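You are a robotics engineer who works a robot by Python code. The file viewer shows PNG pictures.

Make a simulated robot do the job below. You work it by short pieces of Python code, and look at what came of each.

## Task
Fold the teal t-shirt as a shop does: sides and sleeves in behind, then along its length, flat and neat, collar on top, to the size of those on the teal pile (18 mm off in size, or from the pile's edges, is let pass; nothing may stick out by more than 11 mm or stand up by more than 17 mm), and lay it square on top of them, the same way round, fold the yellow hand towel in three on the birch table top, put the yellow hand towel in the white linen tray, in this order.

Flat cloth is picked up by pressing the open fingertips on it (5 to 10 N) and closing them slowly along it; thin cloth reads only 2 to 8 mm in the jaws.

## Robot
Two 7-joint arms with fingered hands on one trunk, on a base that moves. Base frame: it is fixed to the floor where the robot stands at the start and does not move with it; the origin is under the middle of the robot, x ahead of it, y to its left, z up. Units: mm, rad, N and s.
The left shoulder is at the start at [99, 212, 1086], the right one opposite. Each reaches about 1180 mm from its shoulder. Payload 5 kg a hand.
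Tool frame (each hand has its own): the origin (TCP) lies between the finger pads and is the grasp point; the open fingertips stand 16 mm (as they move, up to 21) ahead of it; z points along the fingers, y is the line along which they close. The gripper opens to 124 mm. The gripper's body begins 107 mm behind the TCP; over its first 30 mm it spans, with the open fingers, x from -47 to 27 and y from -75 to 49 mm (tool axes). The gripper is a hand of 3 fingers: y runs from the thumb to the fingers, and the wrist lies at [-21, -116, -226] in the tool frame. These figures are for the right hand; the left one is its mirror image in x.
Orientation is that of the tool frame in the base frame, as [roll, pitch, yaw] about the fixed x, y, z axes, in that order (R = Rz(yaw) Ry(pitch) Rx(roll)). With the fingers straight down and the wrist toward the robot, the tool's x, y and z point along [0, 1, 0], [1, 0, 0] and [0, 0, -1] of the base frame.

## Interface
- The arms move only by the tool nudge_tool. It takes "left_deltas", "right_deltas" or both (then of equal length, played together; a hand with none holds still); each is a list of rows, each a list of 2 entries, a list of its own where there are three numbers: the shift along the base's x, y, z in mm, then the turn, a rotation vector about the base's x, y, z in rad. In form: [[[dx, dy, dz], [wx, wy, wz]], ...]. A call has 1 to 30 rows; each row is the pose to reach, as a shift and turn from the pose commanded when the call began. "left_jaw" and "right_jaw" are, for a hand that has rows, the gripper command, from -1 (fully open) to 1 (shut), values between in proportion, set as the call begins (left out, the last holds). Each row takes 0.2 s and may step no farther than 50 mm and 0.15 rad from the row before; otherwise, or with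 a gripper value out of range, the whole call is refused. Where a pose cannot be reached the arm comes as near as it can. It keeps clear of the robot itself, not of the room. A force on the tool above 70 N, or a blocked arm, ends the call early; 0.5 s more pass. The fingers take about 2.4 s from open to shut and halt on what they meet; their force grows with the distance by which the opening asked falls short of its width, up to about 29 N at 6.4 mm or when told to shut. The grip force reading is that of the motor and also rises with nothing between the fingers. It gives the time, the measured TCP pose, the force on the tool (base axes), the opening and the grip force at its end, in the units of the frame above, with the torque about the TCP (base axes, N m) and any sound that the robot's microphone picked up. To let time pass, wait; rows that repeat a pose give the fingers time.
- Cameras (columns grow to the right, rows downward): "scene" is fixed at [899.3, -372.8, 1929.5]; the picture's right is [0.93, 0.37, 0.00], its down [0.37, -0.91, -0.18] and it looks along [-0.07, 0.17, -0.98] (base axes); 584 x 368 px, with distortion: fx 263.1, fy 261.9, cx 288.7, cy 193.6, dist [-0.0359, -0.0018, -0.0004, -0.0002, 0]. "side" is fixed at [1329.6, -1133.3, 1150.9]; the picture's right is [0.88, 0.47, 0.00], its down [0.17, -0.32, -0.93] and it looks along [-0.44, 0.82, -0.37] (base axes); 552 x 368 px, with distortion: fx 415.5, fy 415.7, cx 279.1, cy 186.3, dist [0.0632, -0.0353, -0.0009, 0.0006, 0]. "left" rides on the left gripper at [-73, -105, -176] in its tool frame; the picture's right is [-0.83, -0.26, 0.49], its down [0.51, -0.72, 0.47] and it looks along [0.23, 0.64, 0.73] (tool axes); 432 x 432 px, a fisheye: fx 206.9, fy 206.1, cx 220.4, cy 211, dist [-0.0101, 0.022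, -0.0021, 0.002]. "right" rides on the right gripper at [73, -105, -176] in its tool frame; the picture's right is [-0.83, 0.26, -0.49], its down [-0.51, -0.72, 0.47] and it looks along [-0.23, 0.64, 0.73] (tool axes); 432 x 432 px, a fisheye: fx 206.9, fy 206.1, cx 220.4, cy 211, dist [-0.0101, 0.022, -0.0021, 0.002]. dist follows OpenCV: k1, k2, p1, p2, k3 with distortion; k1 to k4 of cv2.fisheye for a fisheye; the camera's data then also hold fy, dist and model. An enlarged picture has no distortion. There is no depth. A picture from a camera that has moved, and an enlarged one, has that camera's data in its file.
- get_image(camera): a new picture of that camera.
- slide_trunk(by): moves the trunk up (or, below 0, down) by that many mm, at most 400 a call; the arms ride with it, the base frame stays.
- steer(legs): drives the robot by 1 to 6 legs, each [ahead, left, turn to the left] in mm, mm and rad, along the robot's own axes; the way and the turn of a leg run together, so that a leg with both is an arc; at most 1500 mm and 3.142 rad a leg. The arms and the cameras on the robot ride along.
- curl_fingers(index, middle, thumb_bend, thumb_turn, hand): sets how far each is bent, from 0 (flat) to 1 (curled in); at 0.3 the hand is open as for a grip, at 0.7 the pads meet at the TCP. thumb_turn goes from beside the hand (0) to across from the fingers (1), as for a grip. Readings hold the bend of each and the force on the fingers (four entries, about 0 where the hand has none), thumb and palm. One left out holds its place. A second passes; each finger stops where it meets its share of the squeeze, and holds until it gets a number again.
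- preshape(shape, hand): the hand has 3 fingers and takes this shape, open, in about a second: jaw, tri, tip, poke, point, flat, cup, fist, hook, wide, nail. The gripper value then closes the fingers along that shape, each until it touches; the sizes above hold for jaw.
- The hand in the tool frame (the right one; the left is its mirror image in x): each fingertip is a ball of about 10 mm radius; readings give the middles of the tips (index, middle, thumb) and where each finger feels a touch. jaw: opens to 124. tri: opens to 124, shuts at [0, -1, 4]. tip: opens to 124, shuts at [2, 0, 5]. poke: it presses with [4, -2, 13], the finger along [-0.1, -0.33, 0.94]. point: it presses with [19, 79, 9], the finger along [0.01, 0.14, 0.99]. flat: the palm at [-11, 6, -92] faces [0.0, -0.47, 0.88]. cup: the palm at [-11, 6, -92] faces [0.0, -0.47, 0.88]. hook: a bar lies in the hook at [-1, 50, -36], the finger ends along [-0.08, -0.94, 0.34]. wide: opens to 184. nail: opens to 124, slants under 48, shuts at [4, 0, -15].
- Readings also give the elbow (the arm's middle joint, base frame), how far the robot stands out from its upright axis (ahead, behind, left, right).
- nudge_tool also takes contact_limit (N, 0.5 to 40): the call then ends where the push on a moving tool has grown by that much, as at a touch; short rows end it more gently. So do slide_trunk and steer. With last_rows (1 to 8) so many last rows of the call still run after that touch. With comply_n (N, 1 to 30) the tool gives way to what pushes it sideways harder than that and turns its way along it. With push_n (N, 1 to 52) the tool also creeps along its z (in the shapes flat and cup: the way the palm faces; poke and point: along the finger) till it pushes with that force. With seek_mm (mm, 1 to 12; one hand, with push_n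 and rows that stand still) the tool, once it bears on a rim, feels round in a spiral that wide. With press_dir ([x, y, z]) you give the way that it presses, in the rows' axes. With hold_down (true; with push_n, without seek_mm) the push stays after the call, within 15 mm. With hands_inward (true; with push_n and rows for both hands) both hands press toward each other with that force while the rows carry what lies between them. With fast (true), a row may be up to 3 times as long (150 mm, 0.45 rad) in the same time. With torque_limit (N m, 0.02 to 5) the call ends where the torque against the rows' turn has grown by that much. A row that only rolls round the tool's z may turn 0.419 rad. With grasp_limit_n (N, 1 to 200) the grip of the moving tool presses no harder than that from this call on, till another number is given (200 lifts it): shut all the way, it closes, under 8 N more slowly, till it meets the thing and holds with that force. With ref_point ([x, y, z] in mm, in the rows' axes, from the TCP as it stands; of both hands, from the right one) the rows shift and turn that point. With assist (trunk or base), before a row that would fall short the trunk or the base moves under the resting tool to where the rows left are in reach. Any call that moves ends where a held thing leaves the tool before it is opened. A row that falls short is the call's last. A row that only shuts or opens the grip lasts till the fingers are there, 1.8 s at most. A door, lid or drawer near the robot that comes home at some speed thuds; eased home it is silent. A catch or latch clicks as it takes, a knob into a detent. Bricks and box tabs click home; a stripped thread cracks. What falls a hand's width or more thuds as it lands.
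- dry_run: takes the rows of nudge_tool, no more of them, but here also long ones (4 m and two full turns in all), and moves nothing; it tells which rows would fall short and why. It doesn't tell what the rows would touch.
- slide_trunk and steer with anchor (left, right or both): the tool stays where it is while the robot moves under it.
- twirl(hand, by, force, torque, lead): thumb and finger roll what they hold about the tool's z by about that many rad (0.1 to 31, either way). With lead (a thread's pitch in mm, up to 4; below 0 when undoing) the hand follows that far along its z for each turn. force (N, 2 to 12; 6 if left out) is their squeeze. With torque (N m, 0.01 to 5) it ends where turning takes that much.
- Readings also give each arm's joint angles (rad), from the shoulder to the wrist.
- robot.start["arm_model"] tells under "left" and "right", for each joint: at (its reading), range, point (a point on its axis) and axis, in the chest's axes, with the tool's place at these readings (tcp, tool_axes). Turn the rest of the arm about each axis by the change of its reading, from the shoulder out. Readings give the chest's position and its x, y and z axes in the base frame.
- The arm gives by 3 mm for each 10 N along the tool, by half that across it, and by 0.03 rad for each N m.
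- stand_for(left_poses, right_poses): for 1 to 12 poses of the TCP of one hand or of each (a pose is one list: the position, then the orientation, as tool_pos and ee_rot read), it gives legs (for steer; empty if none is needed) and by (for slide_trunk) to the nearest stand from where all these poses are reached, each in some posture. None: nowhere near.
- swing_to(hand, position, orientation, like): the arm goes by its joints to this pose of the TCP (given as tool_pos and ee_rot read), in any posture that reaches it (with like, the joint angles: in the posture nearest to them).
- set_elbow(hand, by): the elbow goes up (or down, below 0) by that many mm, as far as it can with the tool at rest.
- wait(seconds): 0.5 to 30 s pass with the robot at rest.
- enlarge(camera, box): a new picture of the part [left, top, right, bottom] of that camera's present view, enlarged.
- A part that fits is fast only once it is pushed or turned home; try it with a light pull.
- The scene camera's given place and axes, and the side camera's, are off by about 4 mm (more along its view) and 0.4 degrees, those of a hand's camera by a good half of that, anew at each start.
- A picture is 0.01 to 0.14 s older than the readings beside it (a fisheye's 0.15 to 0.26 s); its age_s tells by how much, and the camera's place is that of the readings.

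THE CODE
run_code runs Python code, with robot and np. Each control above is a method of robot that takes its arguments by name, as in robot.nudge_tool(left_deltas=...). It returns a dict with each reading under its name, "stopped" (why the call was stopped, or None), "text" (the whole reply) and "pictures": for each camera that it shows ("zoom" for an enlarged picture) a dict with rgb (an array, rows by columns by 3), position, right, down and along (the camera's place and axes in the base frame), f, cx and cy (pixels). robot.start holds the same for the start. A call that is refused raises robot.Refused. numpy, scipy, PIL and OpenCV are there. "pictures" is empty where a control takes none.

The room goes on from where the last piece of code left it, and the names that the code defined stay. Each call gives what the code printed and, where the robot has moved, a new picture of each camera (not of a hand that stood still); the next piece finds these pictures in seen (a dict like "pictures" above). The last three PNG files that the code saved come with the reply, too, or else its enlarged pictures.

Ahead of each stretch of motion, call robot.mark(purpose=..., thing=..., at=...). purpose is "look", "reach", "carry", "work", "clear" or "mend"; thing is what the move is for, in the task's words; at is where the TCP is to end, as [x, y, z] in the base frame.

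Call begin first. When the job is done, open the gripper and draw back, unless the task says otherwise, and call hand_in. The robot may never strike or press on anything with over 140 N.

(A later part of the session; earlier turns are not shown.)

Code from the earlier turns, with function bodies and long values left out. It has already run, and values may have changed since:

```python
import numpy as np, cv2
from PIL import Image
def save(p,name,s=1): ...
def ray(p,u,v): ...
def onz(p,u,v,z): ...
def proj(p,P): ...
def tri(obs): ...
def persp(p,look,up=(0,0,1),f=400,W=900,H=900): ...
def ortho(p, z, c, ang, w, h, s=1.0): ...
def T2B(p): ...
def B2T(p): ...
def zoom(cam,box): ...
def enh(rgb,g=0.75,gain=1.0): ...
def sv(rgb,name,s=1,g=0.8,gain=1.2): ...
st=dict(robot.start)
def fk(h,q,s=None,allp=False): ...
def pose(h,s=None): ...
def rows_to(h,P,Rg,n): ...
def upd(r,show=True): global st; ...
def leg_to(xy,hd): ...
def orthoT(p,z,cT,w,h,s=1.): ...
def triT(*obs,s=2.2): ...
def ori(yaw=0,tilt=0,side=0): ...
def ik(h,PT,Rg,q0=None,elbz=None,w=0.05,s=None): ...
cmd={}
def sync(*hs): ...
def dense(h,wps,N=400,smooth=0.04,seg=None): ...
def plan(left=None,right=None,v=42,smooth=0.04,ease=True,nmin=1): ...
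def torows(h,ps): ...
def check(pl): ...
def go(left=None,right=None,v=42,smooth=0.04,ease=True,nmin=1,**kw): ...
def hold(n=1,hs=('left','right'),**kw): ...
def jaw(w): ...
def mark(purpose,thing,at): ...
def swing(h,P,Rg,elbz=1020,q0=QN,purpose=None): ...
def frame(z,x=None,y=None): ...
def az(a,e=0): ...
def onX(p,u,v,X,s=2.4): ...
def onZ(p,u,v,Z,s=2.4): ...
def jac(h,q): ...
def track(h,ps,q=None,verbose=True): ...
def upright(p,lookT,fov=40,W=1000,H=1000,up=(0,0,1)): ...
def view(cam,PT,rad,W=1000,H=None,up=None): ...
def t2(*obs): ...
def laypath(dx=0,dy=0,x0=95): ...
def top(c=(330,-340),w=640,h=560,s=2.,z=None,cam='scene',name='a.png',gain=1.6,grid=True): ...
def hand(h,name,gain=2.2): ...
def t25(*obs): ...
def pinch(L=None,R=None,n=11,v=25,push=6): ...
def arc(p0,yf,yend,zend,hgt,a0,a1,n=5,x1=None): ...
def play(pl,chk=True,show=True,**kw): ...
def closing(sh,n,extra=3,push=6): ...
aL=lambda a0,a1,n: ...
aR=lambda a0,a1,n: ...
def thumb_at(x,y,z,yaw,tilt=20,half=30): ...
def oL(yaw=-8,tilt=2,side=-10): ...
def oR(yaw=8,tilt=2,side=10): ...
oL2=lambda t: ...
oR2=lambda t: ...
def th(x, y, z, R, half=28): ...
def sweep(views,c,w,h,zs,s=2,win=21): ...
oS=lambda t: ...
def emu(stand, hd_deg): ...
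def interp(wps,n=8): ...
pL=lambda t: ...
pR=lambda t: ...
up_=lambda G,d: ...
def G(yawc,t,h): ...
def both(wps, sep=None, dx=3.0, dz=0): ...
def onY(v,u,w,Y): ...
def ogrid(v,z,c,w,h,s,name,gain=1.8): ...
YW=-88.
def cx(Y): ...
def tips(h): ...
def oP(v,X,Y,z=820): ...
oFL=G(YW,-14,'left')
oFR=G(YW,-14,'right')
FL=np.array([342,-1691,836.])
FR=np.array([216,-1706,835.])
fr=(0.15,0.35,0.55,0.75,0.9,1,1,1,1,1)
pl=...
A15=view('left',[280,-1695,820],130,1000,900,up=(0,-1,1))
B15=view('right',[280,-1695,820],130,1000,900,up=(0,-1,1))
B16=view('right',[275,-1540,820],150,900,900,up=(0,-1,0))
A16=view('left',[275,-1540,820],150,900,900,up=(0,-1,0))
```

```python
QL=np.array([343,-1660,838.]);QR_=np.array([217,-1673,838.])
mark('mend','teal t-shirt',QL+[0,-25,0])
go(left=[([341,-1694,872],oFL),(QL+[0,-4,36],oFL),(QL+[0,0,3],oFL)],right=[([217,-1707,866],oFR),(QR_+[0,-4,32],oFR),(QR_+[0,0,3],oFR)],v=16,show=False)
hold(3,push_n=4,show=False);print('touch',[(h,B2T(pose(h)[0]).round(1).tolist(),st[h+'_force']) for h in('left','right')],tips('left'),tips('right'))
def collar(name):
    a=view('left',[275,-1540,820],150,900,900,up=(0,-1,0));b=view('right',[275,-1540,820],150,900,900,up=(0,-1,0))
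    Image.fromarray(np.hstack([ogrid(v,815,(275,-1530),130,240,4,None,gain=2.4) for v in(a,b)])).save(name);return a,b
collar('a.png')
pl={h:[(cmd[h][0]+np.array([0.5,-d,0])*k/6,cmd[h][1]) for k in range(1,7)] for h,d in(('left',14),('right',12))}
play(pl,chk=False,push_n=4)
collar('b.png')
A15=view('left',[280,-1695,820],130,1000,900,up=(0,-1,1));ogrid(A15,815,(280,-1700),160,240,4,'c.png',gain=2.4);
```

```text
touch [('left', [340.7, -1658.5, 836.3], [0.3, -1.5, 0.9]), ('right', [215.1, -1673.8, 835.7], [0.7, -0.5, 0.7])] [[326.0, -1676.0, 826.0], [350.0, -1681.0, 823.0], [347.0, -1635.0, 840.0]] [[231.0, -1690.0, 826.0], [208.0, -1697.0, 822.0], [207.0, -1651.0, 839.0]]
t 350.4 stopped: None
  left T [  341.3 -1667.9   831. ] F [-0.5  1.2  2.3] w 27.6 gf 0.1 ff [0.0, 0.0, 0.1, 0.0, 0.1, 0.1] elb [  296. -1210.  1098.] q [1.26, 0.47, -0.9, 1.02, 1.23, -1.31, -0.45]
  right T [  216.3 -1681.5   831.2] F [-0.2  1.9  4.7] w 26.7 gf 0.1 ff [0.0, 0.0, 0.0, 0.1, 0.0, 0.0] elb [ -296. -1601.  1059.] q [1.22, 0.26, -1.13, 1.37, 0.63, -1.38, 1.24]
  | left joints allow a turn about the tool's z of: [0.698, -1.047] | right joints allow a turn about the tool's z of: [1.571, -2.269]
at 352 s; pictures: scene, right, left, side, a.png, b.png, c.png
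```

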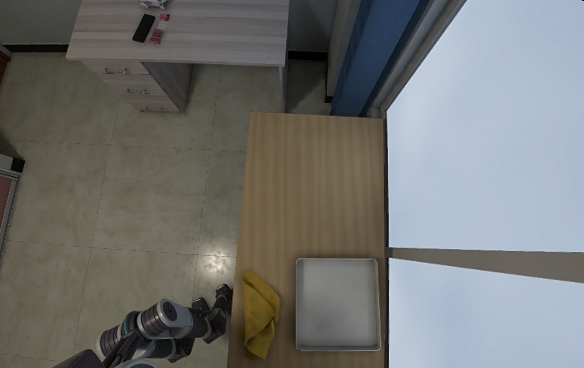

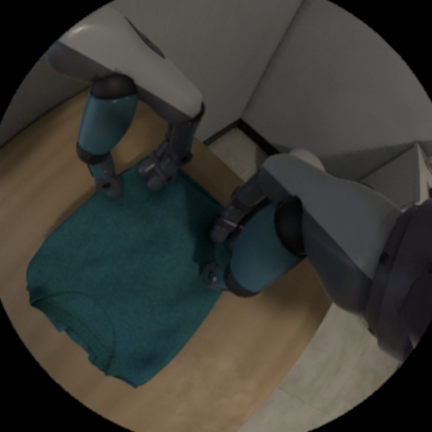

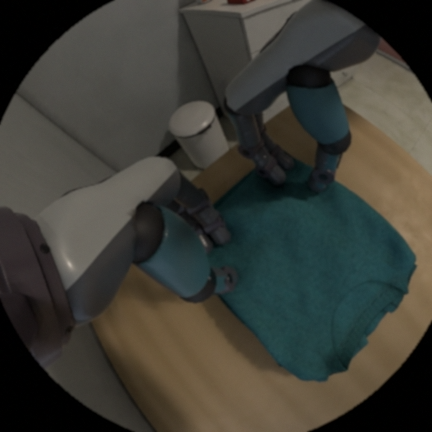

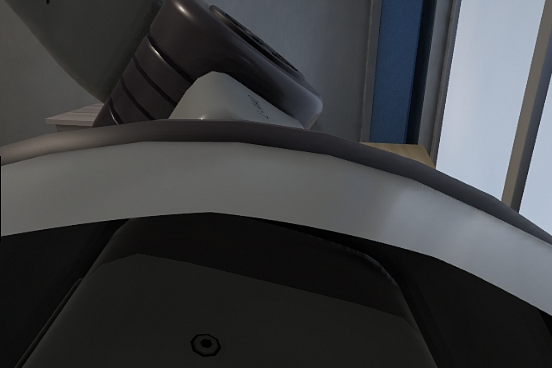

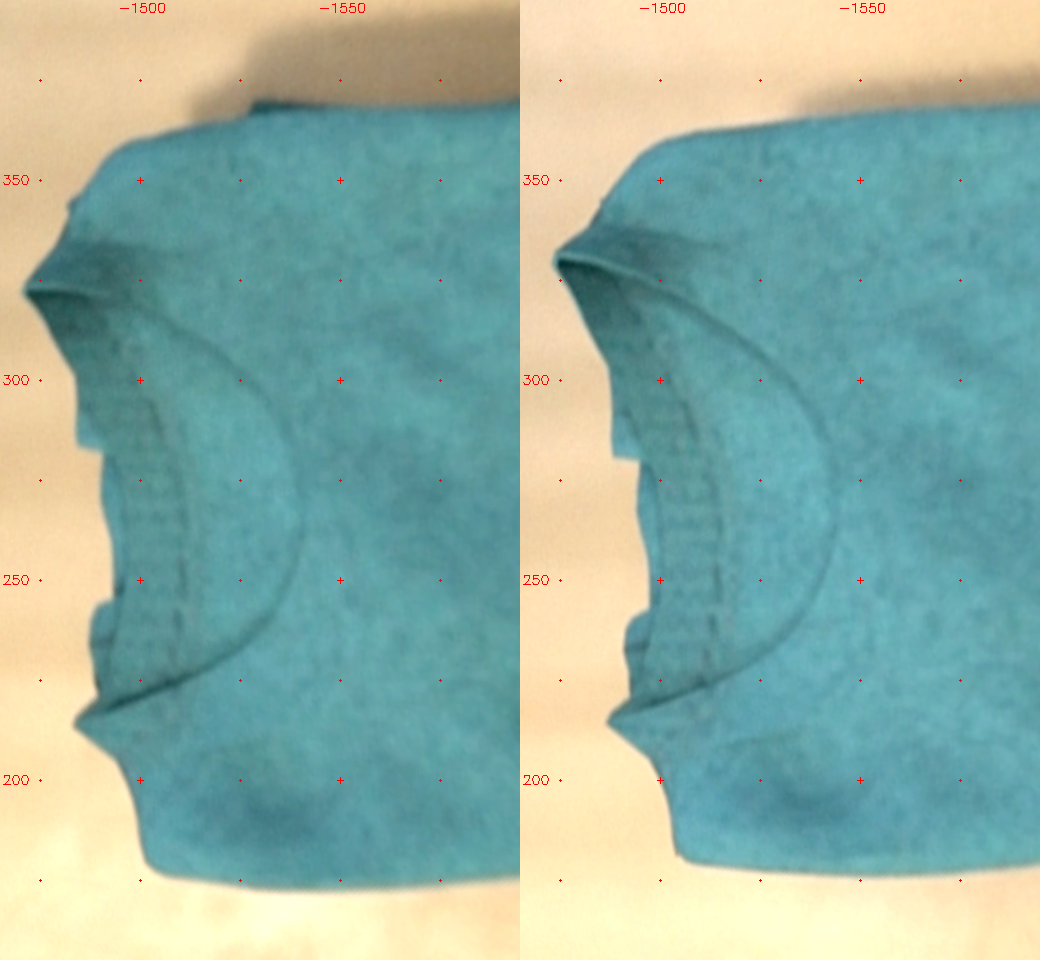

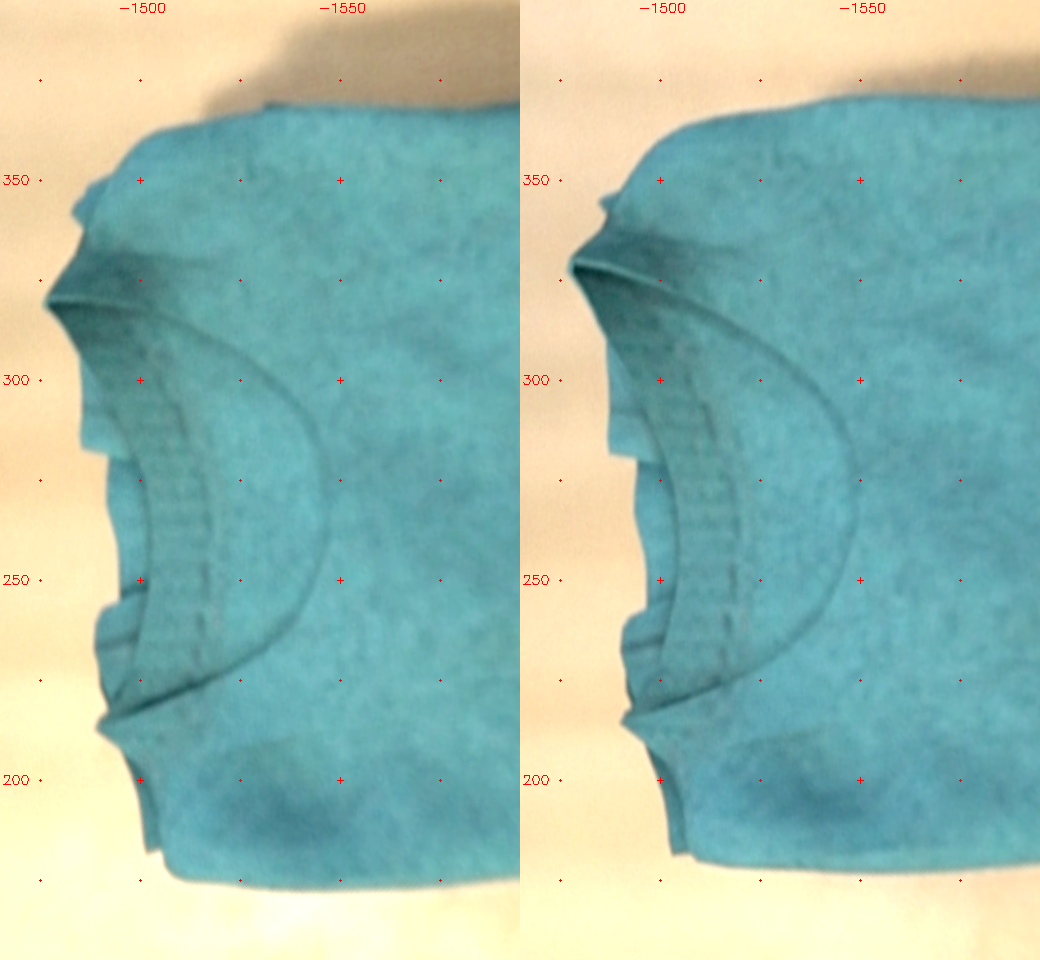

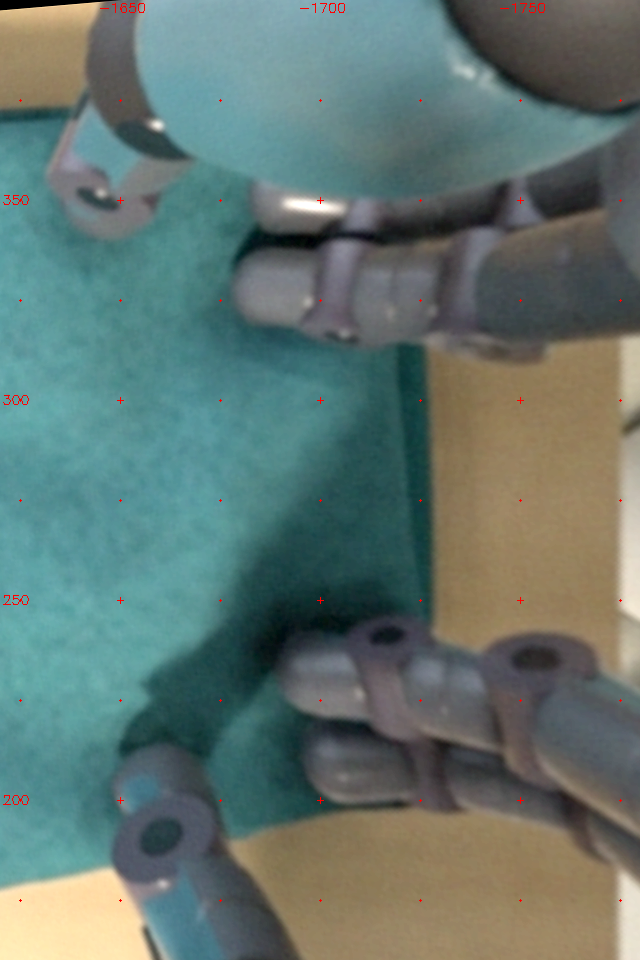

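```python
sync()
hold(2,push_n=6,show=False)
pl={h:[(cmd[h][0]+np.array([0.3,-d,0])*k/5,cmd[h][1]) for k in range(1,6)] for h,d in(('left',13),('right',11))}
play(pl,chk=False,push_n=6)
collar('b.png')
A15=view('left',[280,-1695,820],130,1000,900,up=(0,-1,1));ogrid(A15,815,(280,-1700),160,240,4,'c.png',gain=2.4);
```

```text
t 355.6 stopped: None
  left T [  340.7 -1679.5   826.3] F [-1.4  2.6  6.1] w 16.9 gf 0.9 ff [0.1, 0.0, 0.0, 0.1, 0.0, 0.0] elb [  287. -1219.  1099.] q [1.27, 0.44, -0.9, 0.97, 1.23, -1.3, -0.47]
  right T [  217.4 -1690.4   827.6] F [-0.7  3.7  5.8] w 19.8 gf 0.1 ff [0.1, 0.0, 0.0, 0.0, 0.1, 0.0] elb [ -292. -1599.  1063.] q [1.23, 0.26, -1.13, 1.35, 0.64, -1.36, 1.22]
  | left joints allow a turn about the tool's z of: [0.524, -1.047] | right joints allow a turn about the tool's z of: [1.571, -2.094]
at 357 s; pictures: scene, right, left, side, b.png, c.png
```

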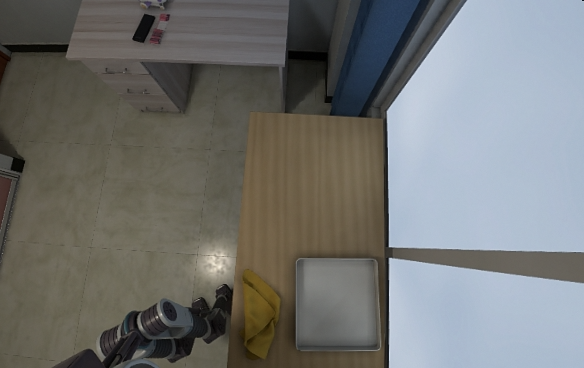

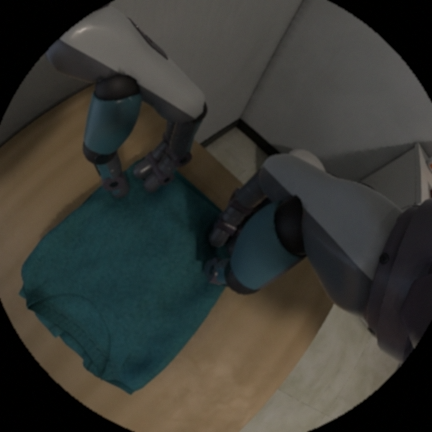

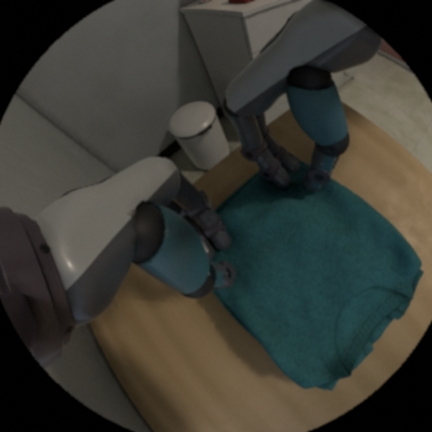

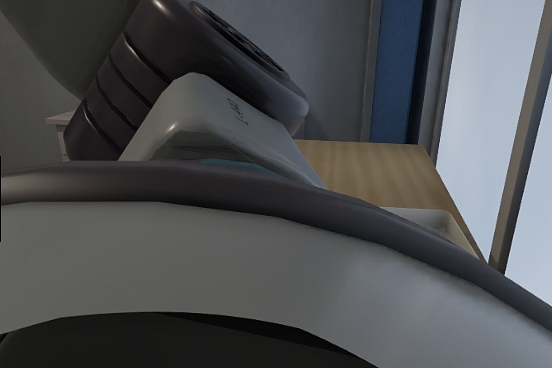

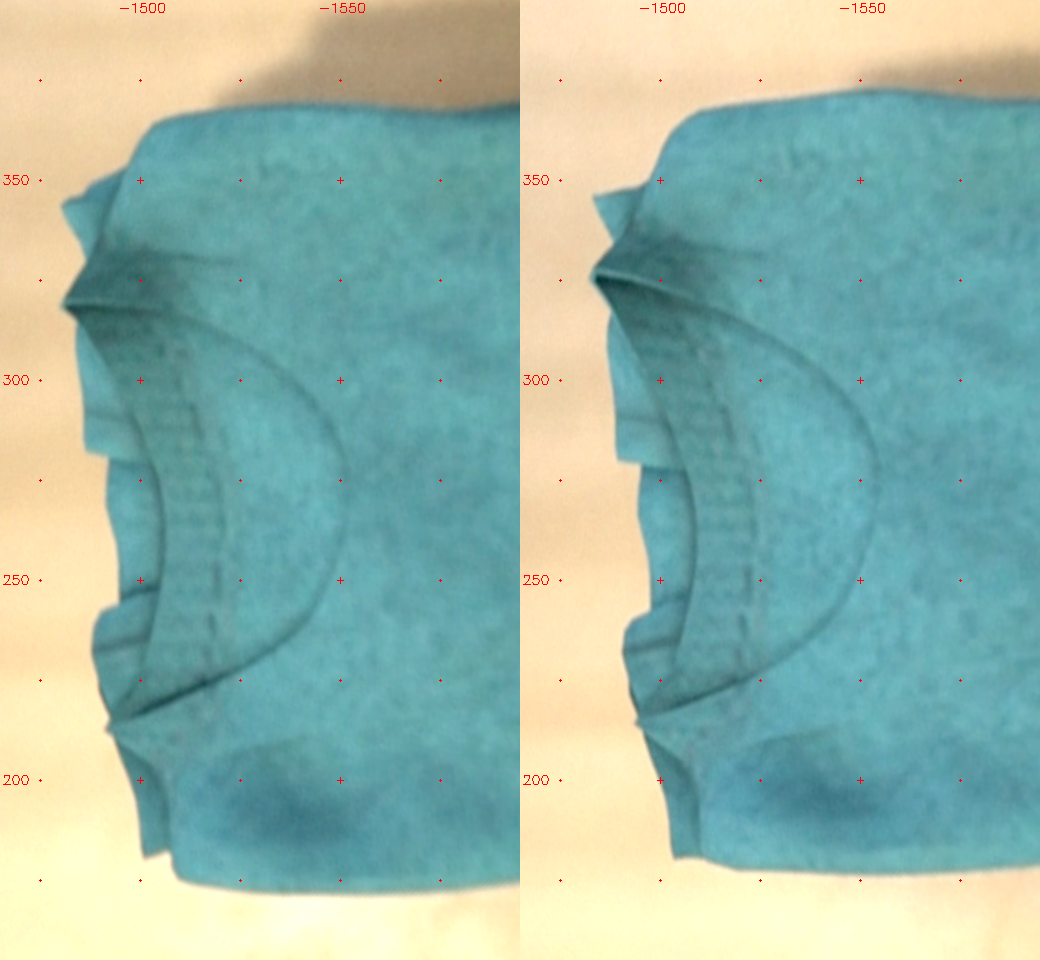

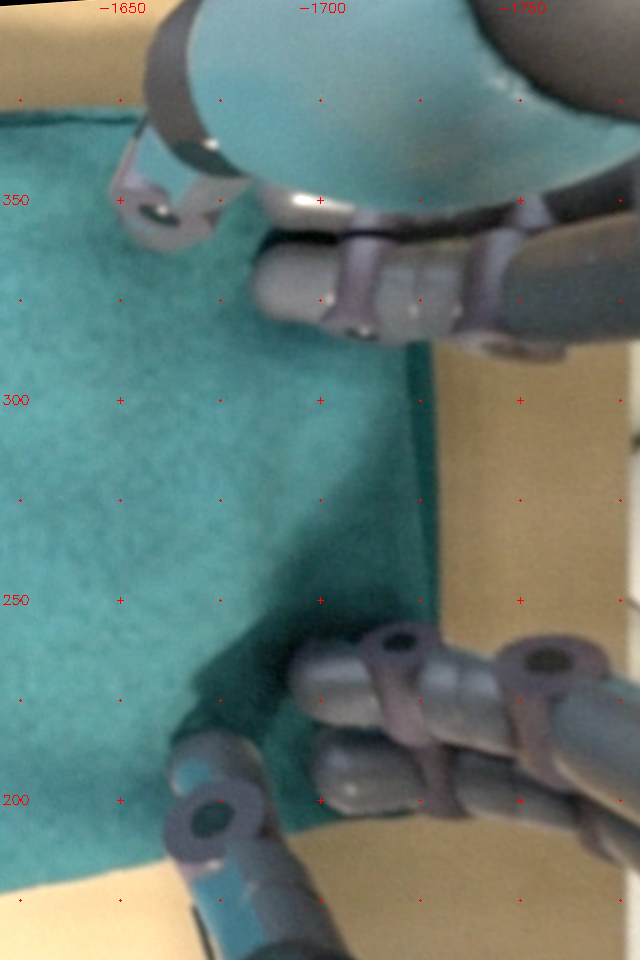

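```python
oL0=G(YW,-1,'left');oR0=G(YW,-1,'right')
TL=th(348,-1708,807,oL0,half=24);TR=th(211,-1714,807,oR0,half=24)
print(np.round(TL[0]),np.round(TR[0]))
go(left=[([340,-1678,850],oFL),(np.array(TL[0])+[0,12,32],oL0),up_(TL,18),TL],right=[([217,-1689,850],oFR),(np.array(TR[0])+[0,12,30],oR0),up_(TR,18),TR],v=16,show=False)
print(tips('left'),tips('right'),st['left_force'],st['right_force'])
def foldv(name):
    a=view('left',[280,-1690,820],135,1000,900,up=(0,-1,1));b=view('right',[280,-1690,820],135,1000,900,up=(0,-1,1))
    Image.fromarray(np.hstack([ogrid(v,815,(280,-1690),150,240,3.6,None,gain=2.4) for v in(a,b)])).save(name);return a,b
foldv('a.png')
r=go(left=[(np.array(TL[0])+[-1,40,0],oL0)],right=[(np.array(TR[0])+[-1,36,0],oR0)],v=8)
print(tips('left'),tips('right'))
foldv('b.png');collar('c.png');
```

```text
[  342. -1731.   826.] [  219. -1737.   826.]
[[327.0, -1698.0, 834.0], [349.0, -1704.0, 829.0], [347.0, -1658.0, 846.0]] [[233.0, -1708.0, 833.0], [211.0, -1714.0, 830.0], [210.0, -1669.0, 847.0]] [-0.5, -0.2, 0.3] [-0.4, 0.0, 0.0]
t 361.0 stopped: None
  left T [  340.8 -1691.4   827.7] F [-0.3  0.8  2.4] w 25.6 gf 0.0 ff [0.0, 0.1, 0.0, 0.1, 0.0, 0.0] elb [  294. -1180.  1072.] q [1.17, 0.5, -0.82, 1.11, 1.24, -1.12, -0.52]
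  right T [  216.6 -1698.5   825.9] F [-1.2  0.2  5.3] w 25.1 gf 0.0 ff [0.1, 0.0, 0.0, 0.0, 0.0, 0.0] elb [ -296. -1598.  1053.] q [1.22, 0.27, -1.2, 1.42, 0.4, -1.37, 1.31]
  | left joints allow a turn about the tool's z of: [0.873, -1.047] | right joints allow a turn about the tool's z of: [1.92, -2.443]
[[325.0, -1711.0, 822.0], [349.0, -1717.0, 819.0], [347.0, -1668.0, 826.0]] [[232.0, -1716.0, 820.0], [211.0, -1724.0, 818.0], [209.0, -1675.0, 824.0]]
at 362 s; pictures: scene, right, left, side, a.png, b.png, c.png
```

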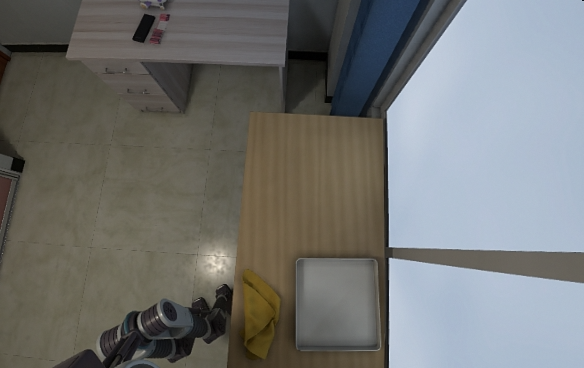

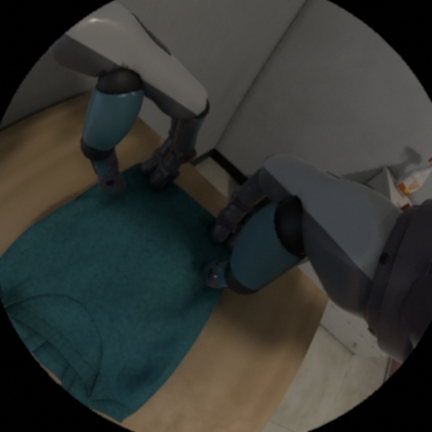

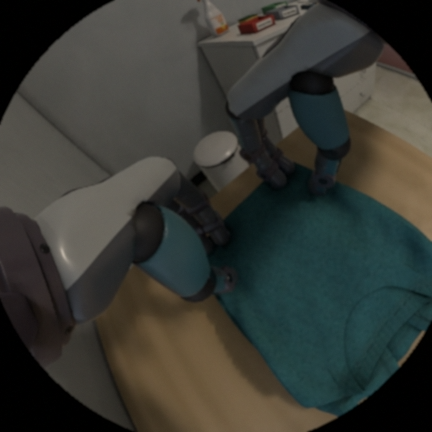

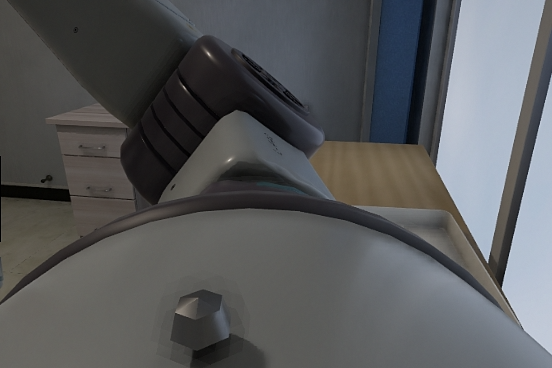

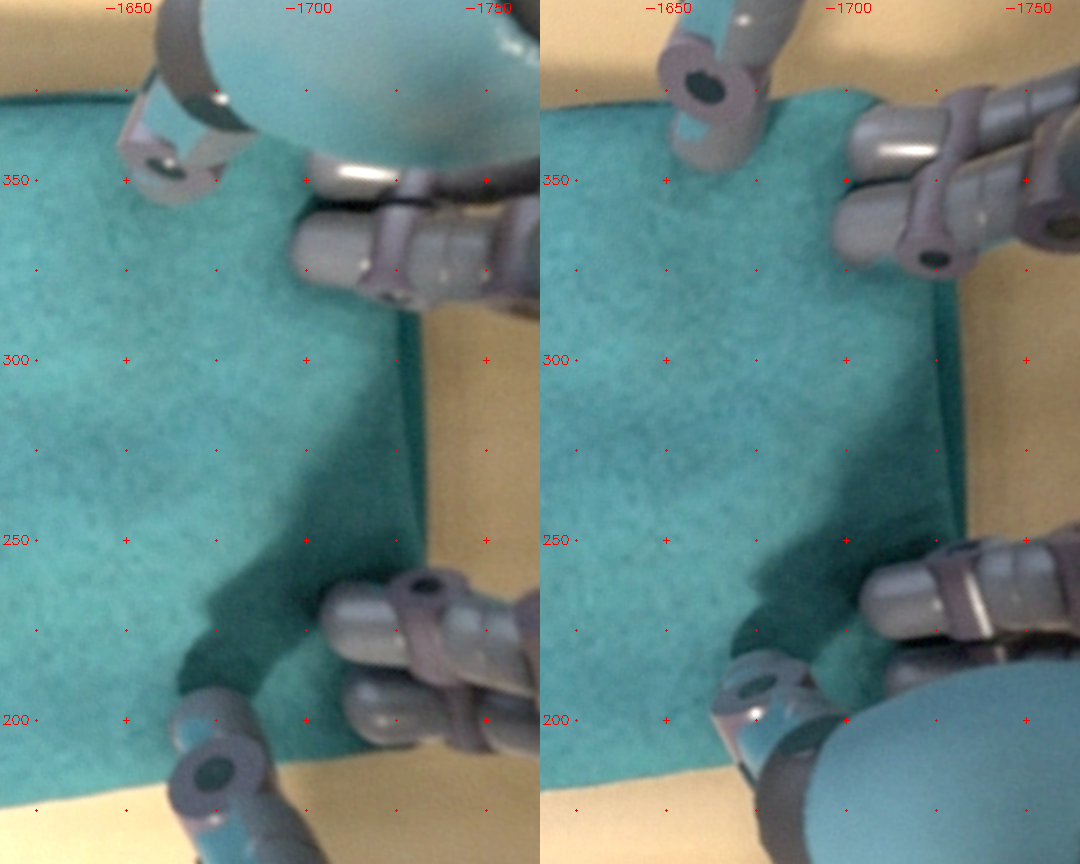

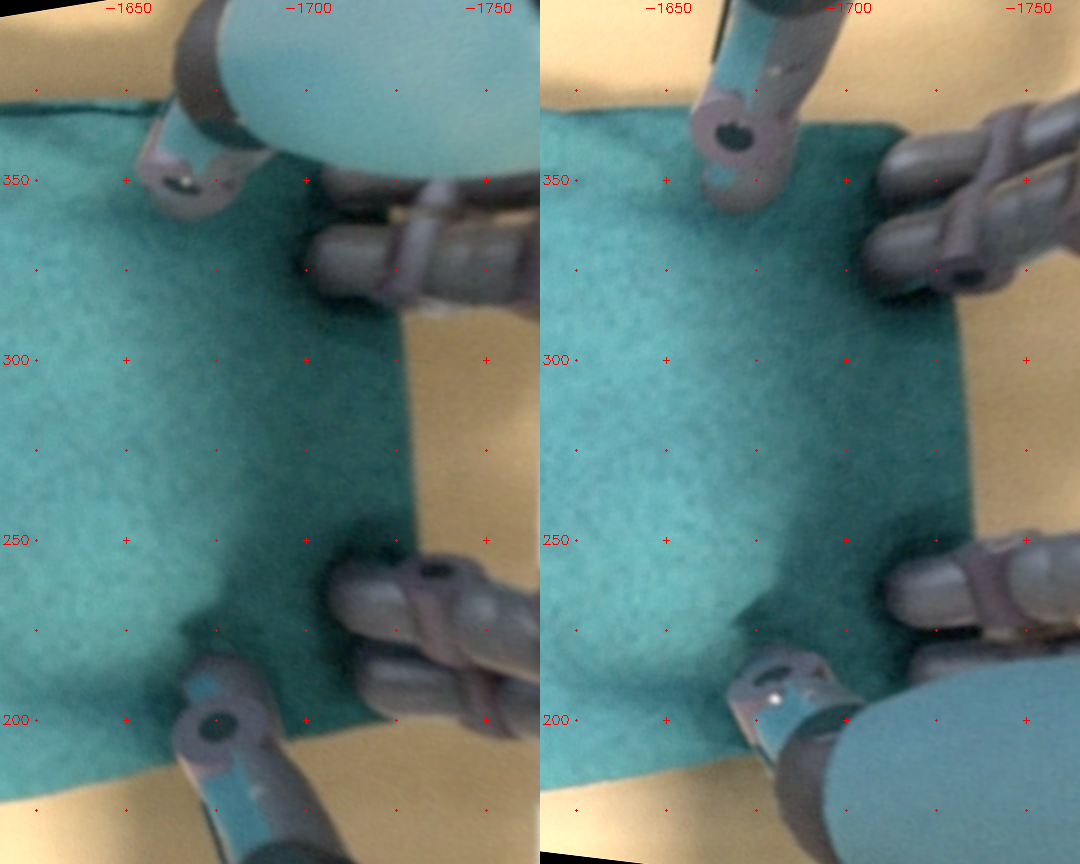

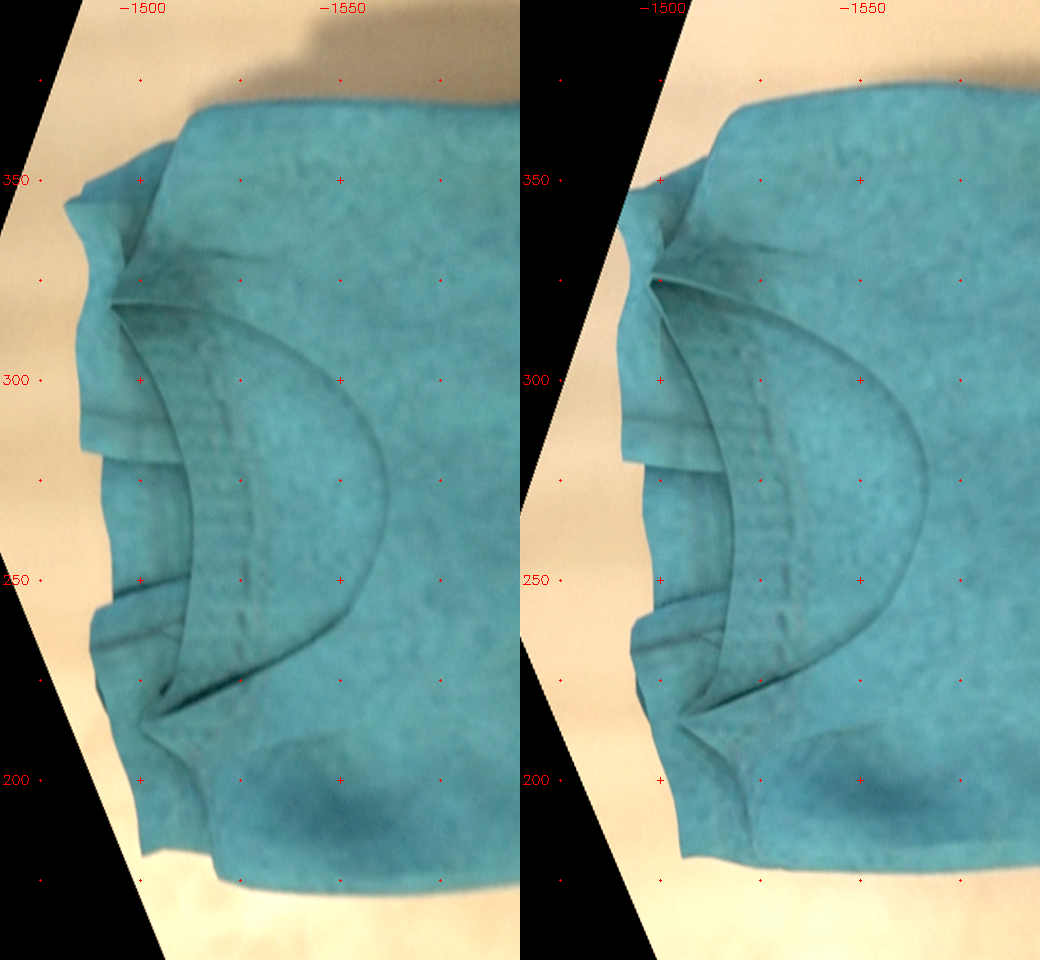

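```python
_play0=play
def play(pl,chk=True,show=True,**kw):
    r=_play0(pl,chk=chk,show=show,**kw)
    if r is not None and r.get('stopped') and 'contact_limit' not in kw:
        print('!! STOPPED',r['stopped']);raise RuntimeError('stopped')
    return r
sync()
TL=th(348,-1714,808,oL0,half=24);TR=th(212,-1720,808,oR0,half=24)
go(left=[(cmd['left'][0]+[0,0,22],oL0),(np.array(TL[0])+[0,8,28],oL0),up_(TL,16),TL],right=[(cmd['right'][0]+[0,0,22],oR0),(np.array(TR[0])+[0,8,28],oR0),up_(TR,16),TR],v=14,left_jaw=jaw(28),right_jaw=jaw(28))
print(tips('left'),tips('right'))
foldv('a.png');
```

```text
t 364.2 stopped: None
  left T [  343.  -1737.7   824.5] F [-1.   1.   0.7] w 28.6 gf 0.0 ff [0.0, 0.0, 0.0, 0.0, 0.1, 0.1] elb [  275. -1235.  1085.] q [1.24, 0.4, -0.82, 0.93, 1.23, -1.11, -0.59]
  right T [  220.1 -1744.8   824.9] F [-0.1  0.7  1. ] w 27.6 gf 0.1 ff [0.1, 0.1, 0.1, 0.0, 0.0, 0.0] elb [ -293. -1604.  1067.] q [1.25, 0.26, -1.19, 1.32, 0.44, -1.29, 1.25]
  | left joints allow a turn about the tool's z of: [0.524, -1.047] | right joints allow a turn about the tool's z of: [1.571, -2.094]
[[327.0, -1758.0, 818.0], [351.0, -1764.0, 817.0], [349.0, -1713.0, 822.0]] [[235.0, -1763.0, 819.0], [213.0, -1772.0, 817.0], [212.0, -1722.0, 824.0]]
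at 364 s; pictures: scene, right, left, side, a.png
```

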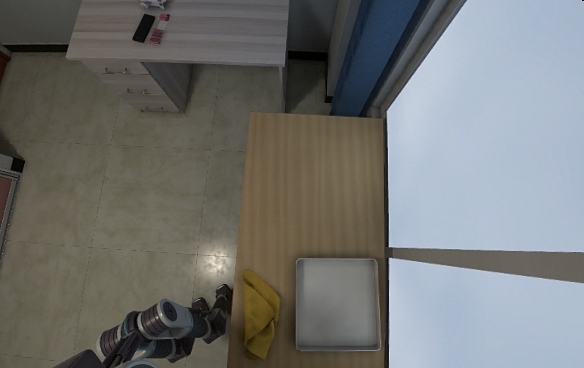

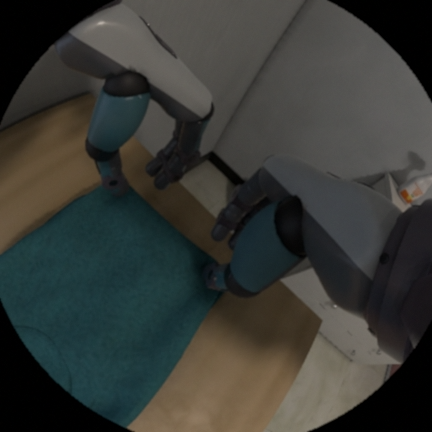

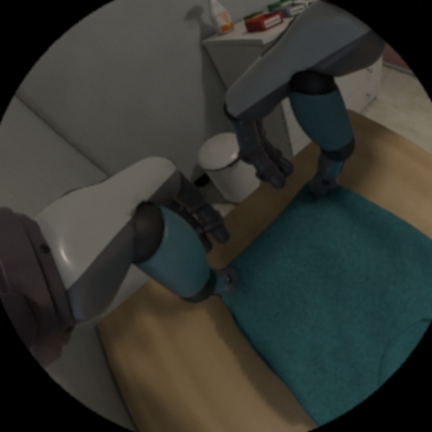

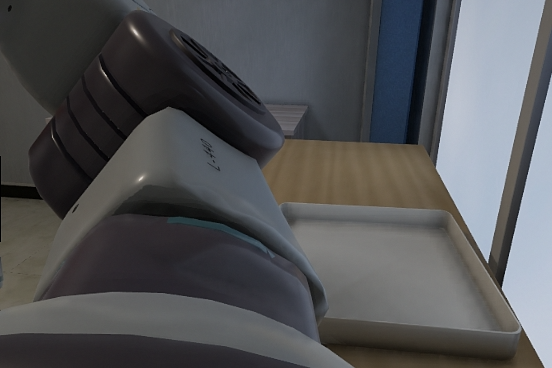

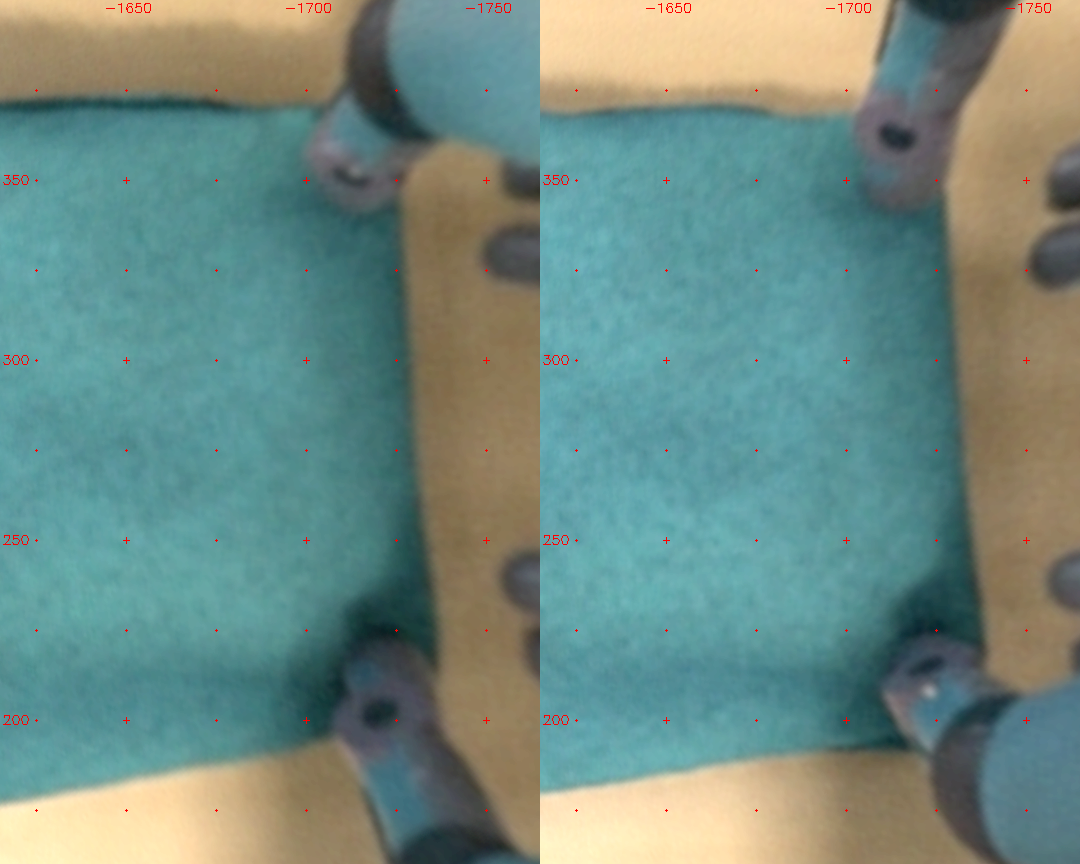

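```python
r=go(left=[(np.array(TL[0])+[-1,48,0],oL0)],right=[(np.array(TR[0])+[-1,42,0],oR0)],v=8)
print(tips('left'),tips('right'))
foldv('b.png');collar('c.png');
```

```text
t 366.3 stopped: None
  left T [  339.5 -1688.6   825.6] F [ 0.6 -0.7  1.1] w 27.0 gf 0.0 ff [0.0, 0.0, 0.1, 0.0, 0.1, 0.0] elb [  297. -1176.  1071.] q [1.17, 0.51, -0.82, 1.13, 1.23, -1.12, -0.51]
  right T [  217.8 -1701.    826.2] F [ 0.3 -0.9 -0.1] w 30.2 gf 0.1 ff [0.0, 0.0, 0.0, 0.1, 0.0, 0.0] elb [ -299. -1598.  1056.] q [1.22, 0.26, -1.2, 1.42, 0.4, -1.36, 1.3]
  | left joints allow a turn about the tool's z of: [0.873, -1.047] | right joints allow a turn about the tool's z of: [1.92, -2.443]
[[324.0, -1709.0, 819.0], [347.0, -1715.0, 818.0], [346.0, -1664.0, 823.0]] [[233.0, -1720.0, 821.0], [211.0, -1728.0, 819.0], [210.0, -1678.0, 825.0]]
at 366 s; pictures: scene, right, left, side, b.png, c.png
```

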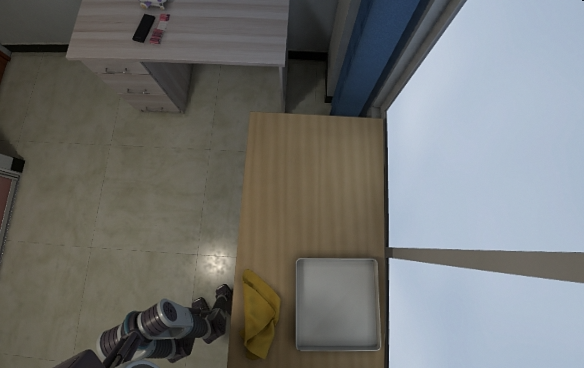

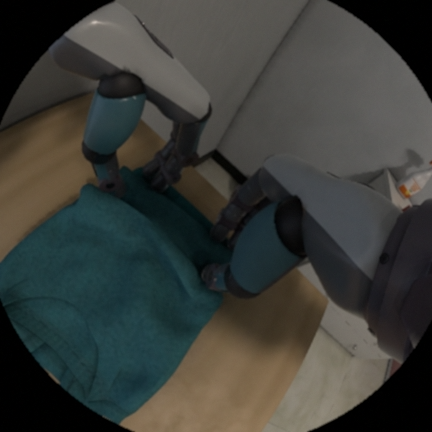

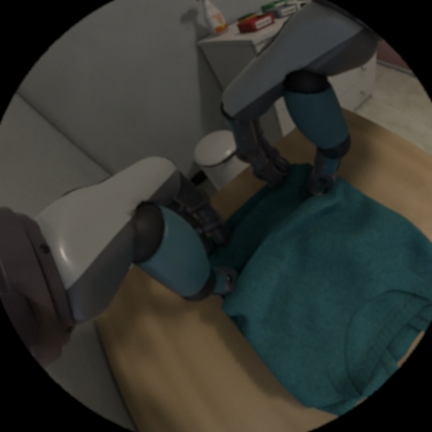

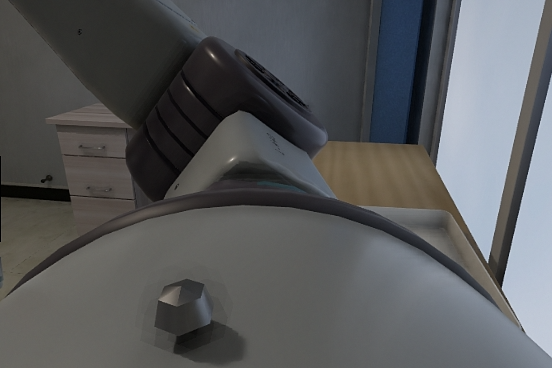

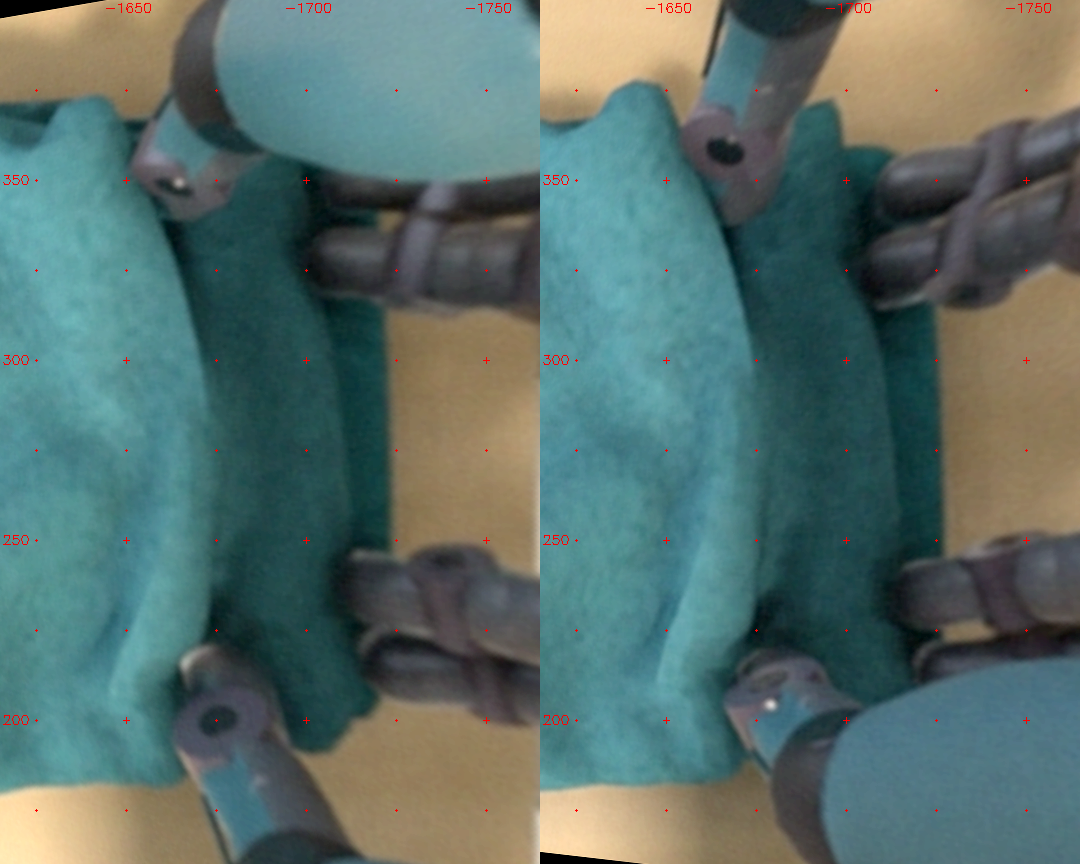

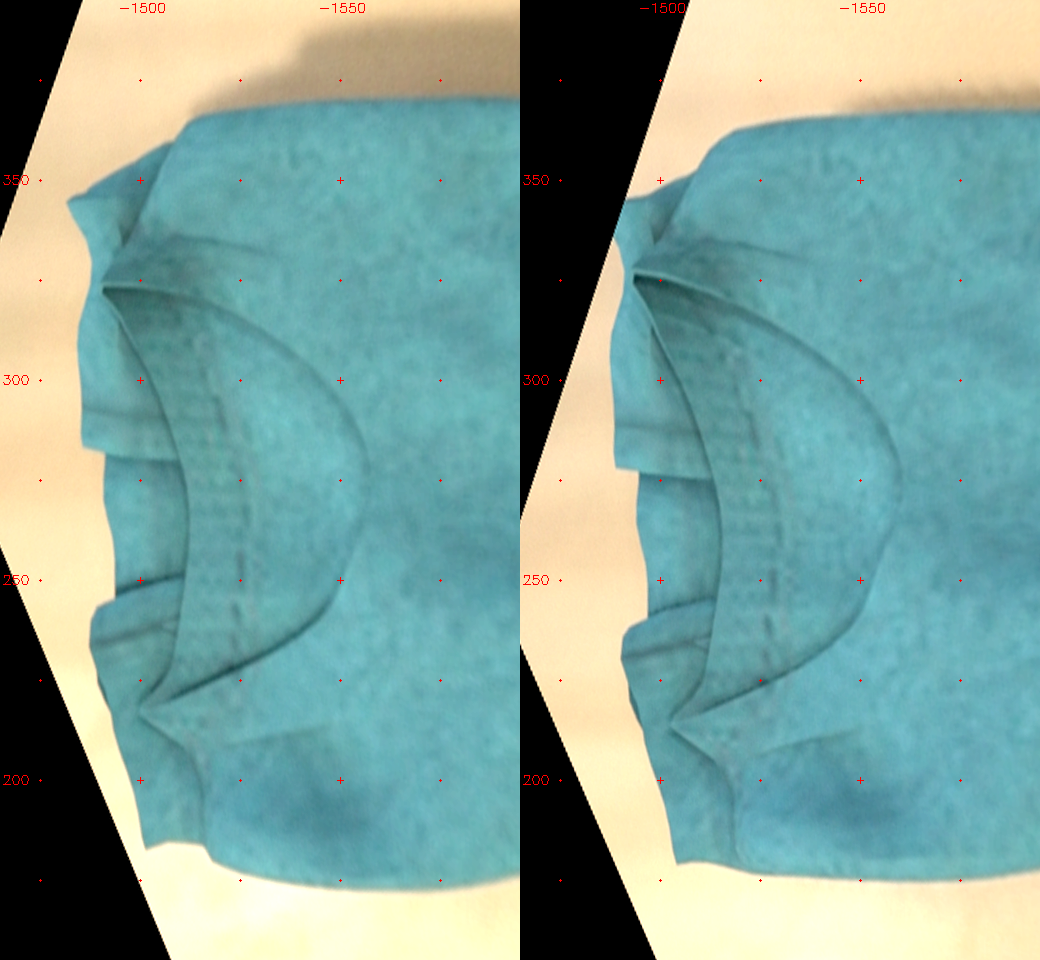

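```python
a0=np.array([339.5,-1688.6,825.]);b0=np.array([217.8,-1701,825.5])
fr=(0.2,0.45,0.7,0.9,1,1,1,1,1)
play({'left':[(a0+np.array([1.5,11,0])*f,oL0) for f in fr],'right':[(b0+np.array([-1.5,12,0])*f,oR0) for f in fr]},chk=False,left_jaw=1,right_jaw=1)
print(st['left_fingertips'],st['right_fingertips'])
foldv('a.png')
r=go(left=[([341,-1690,831],oL0),([341,-1722,834],G(YW,-8,'left'))],right=[([217,-1700,831],oR0),([218,-1728,834],G(YW,-8,'right'))],v=8)
foldv('b.png');collar('c.png');
```

```text
t 368.6 stopped: stopped in row 9 (left hand): the force on the tool passed its limit at 94 N (the readings are from after the stop); the commanded pose is now the measured one
  left T [  341.  -1678.9   826.2] F [ 0.5 -0.8  2.6] w 0.0 gf 29.2 ff [0.0, 0.0, 0.0, 0.0, 0.0, 0.0] elb [  302. -1165.  1070.] q [1.15, 0.53, -0.82, 1.16, 1.24, -1.12, -0.5]
  right T [  218.1 -1689.5   825.8] F [0.6 0.  0.1] w 28.3 gf 0.0 ff [0.0, 0.1, 0.1, 0.0, 0.1, 0.0] elb [ -297. -1596.  1056.] q [1.22, 0.27, -1.21, 1.44, 0.4, -1.37, 1.33]
  | left joints allow a turn about the tool's z of: [1.047, -1.047] | right joints allow a turn about the tool's z of: [1.92, -2.618] | stops so far: 1, the hardest at 94 N | stopped in row 9 (left hand): the force on the tool passed its limit at 94 N (the readings are from after the stop); the commanded pose is now the measured one
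!! STOPPED stopped in row 9 (left hand): the force on the tool passed its limit at 94 N (the readings are from after the stop); the commanded pose is now the measured one
Traceback (most recent call last):
  File "code127", line 3, in <module>
    play({'left':[(a0+np.array([1.5,11,0])*f,oL0) for f in fr],'right':[(b0+np.array([-1.5,12,0])*f,oR0) for f in fr]},chk=False,left_jaw=1,right_jaw=1)
    ~~~~^^^^^^^^^^^^^^^^^^^^^^^^^^^^^^^^^^^^^^^^^^^^^^^^^^^^^^^^^^^^^^^^^^^^^^^^^^^^^^^^^^^^^^^^^^^^^^^^^^^^^^^^^^^^^^^^^^^^^^^^^^^^^^^^^^^^^^^^^^^^^^^^
  File "code125", line 5, in play
    print('!! STOPPED',r['stopped']);raise RuntimeError('stopped')
                                     ^^^^^^^^^^^^^^^^^^^^^^^^^^^^^
RuntimeError: stopped
at 369 s; hardest force stop 94 N; pictures: scene, right, left, side
```

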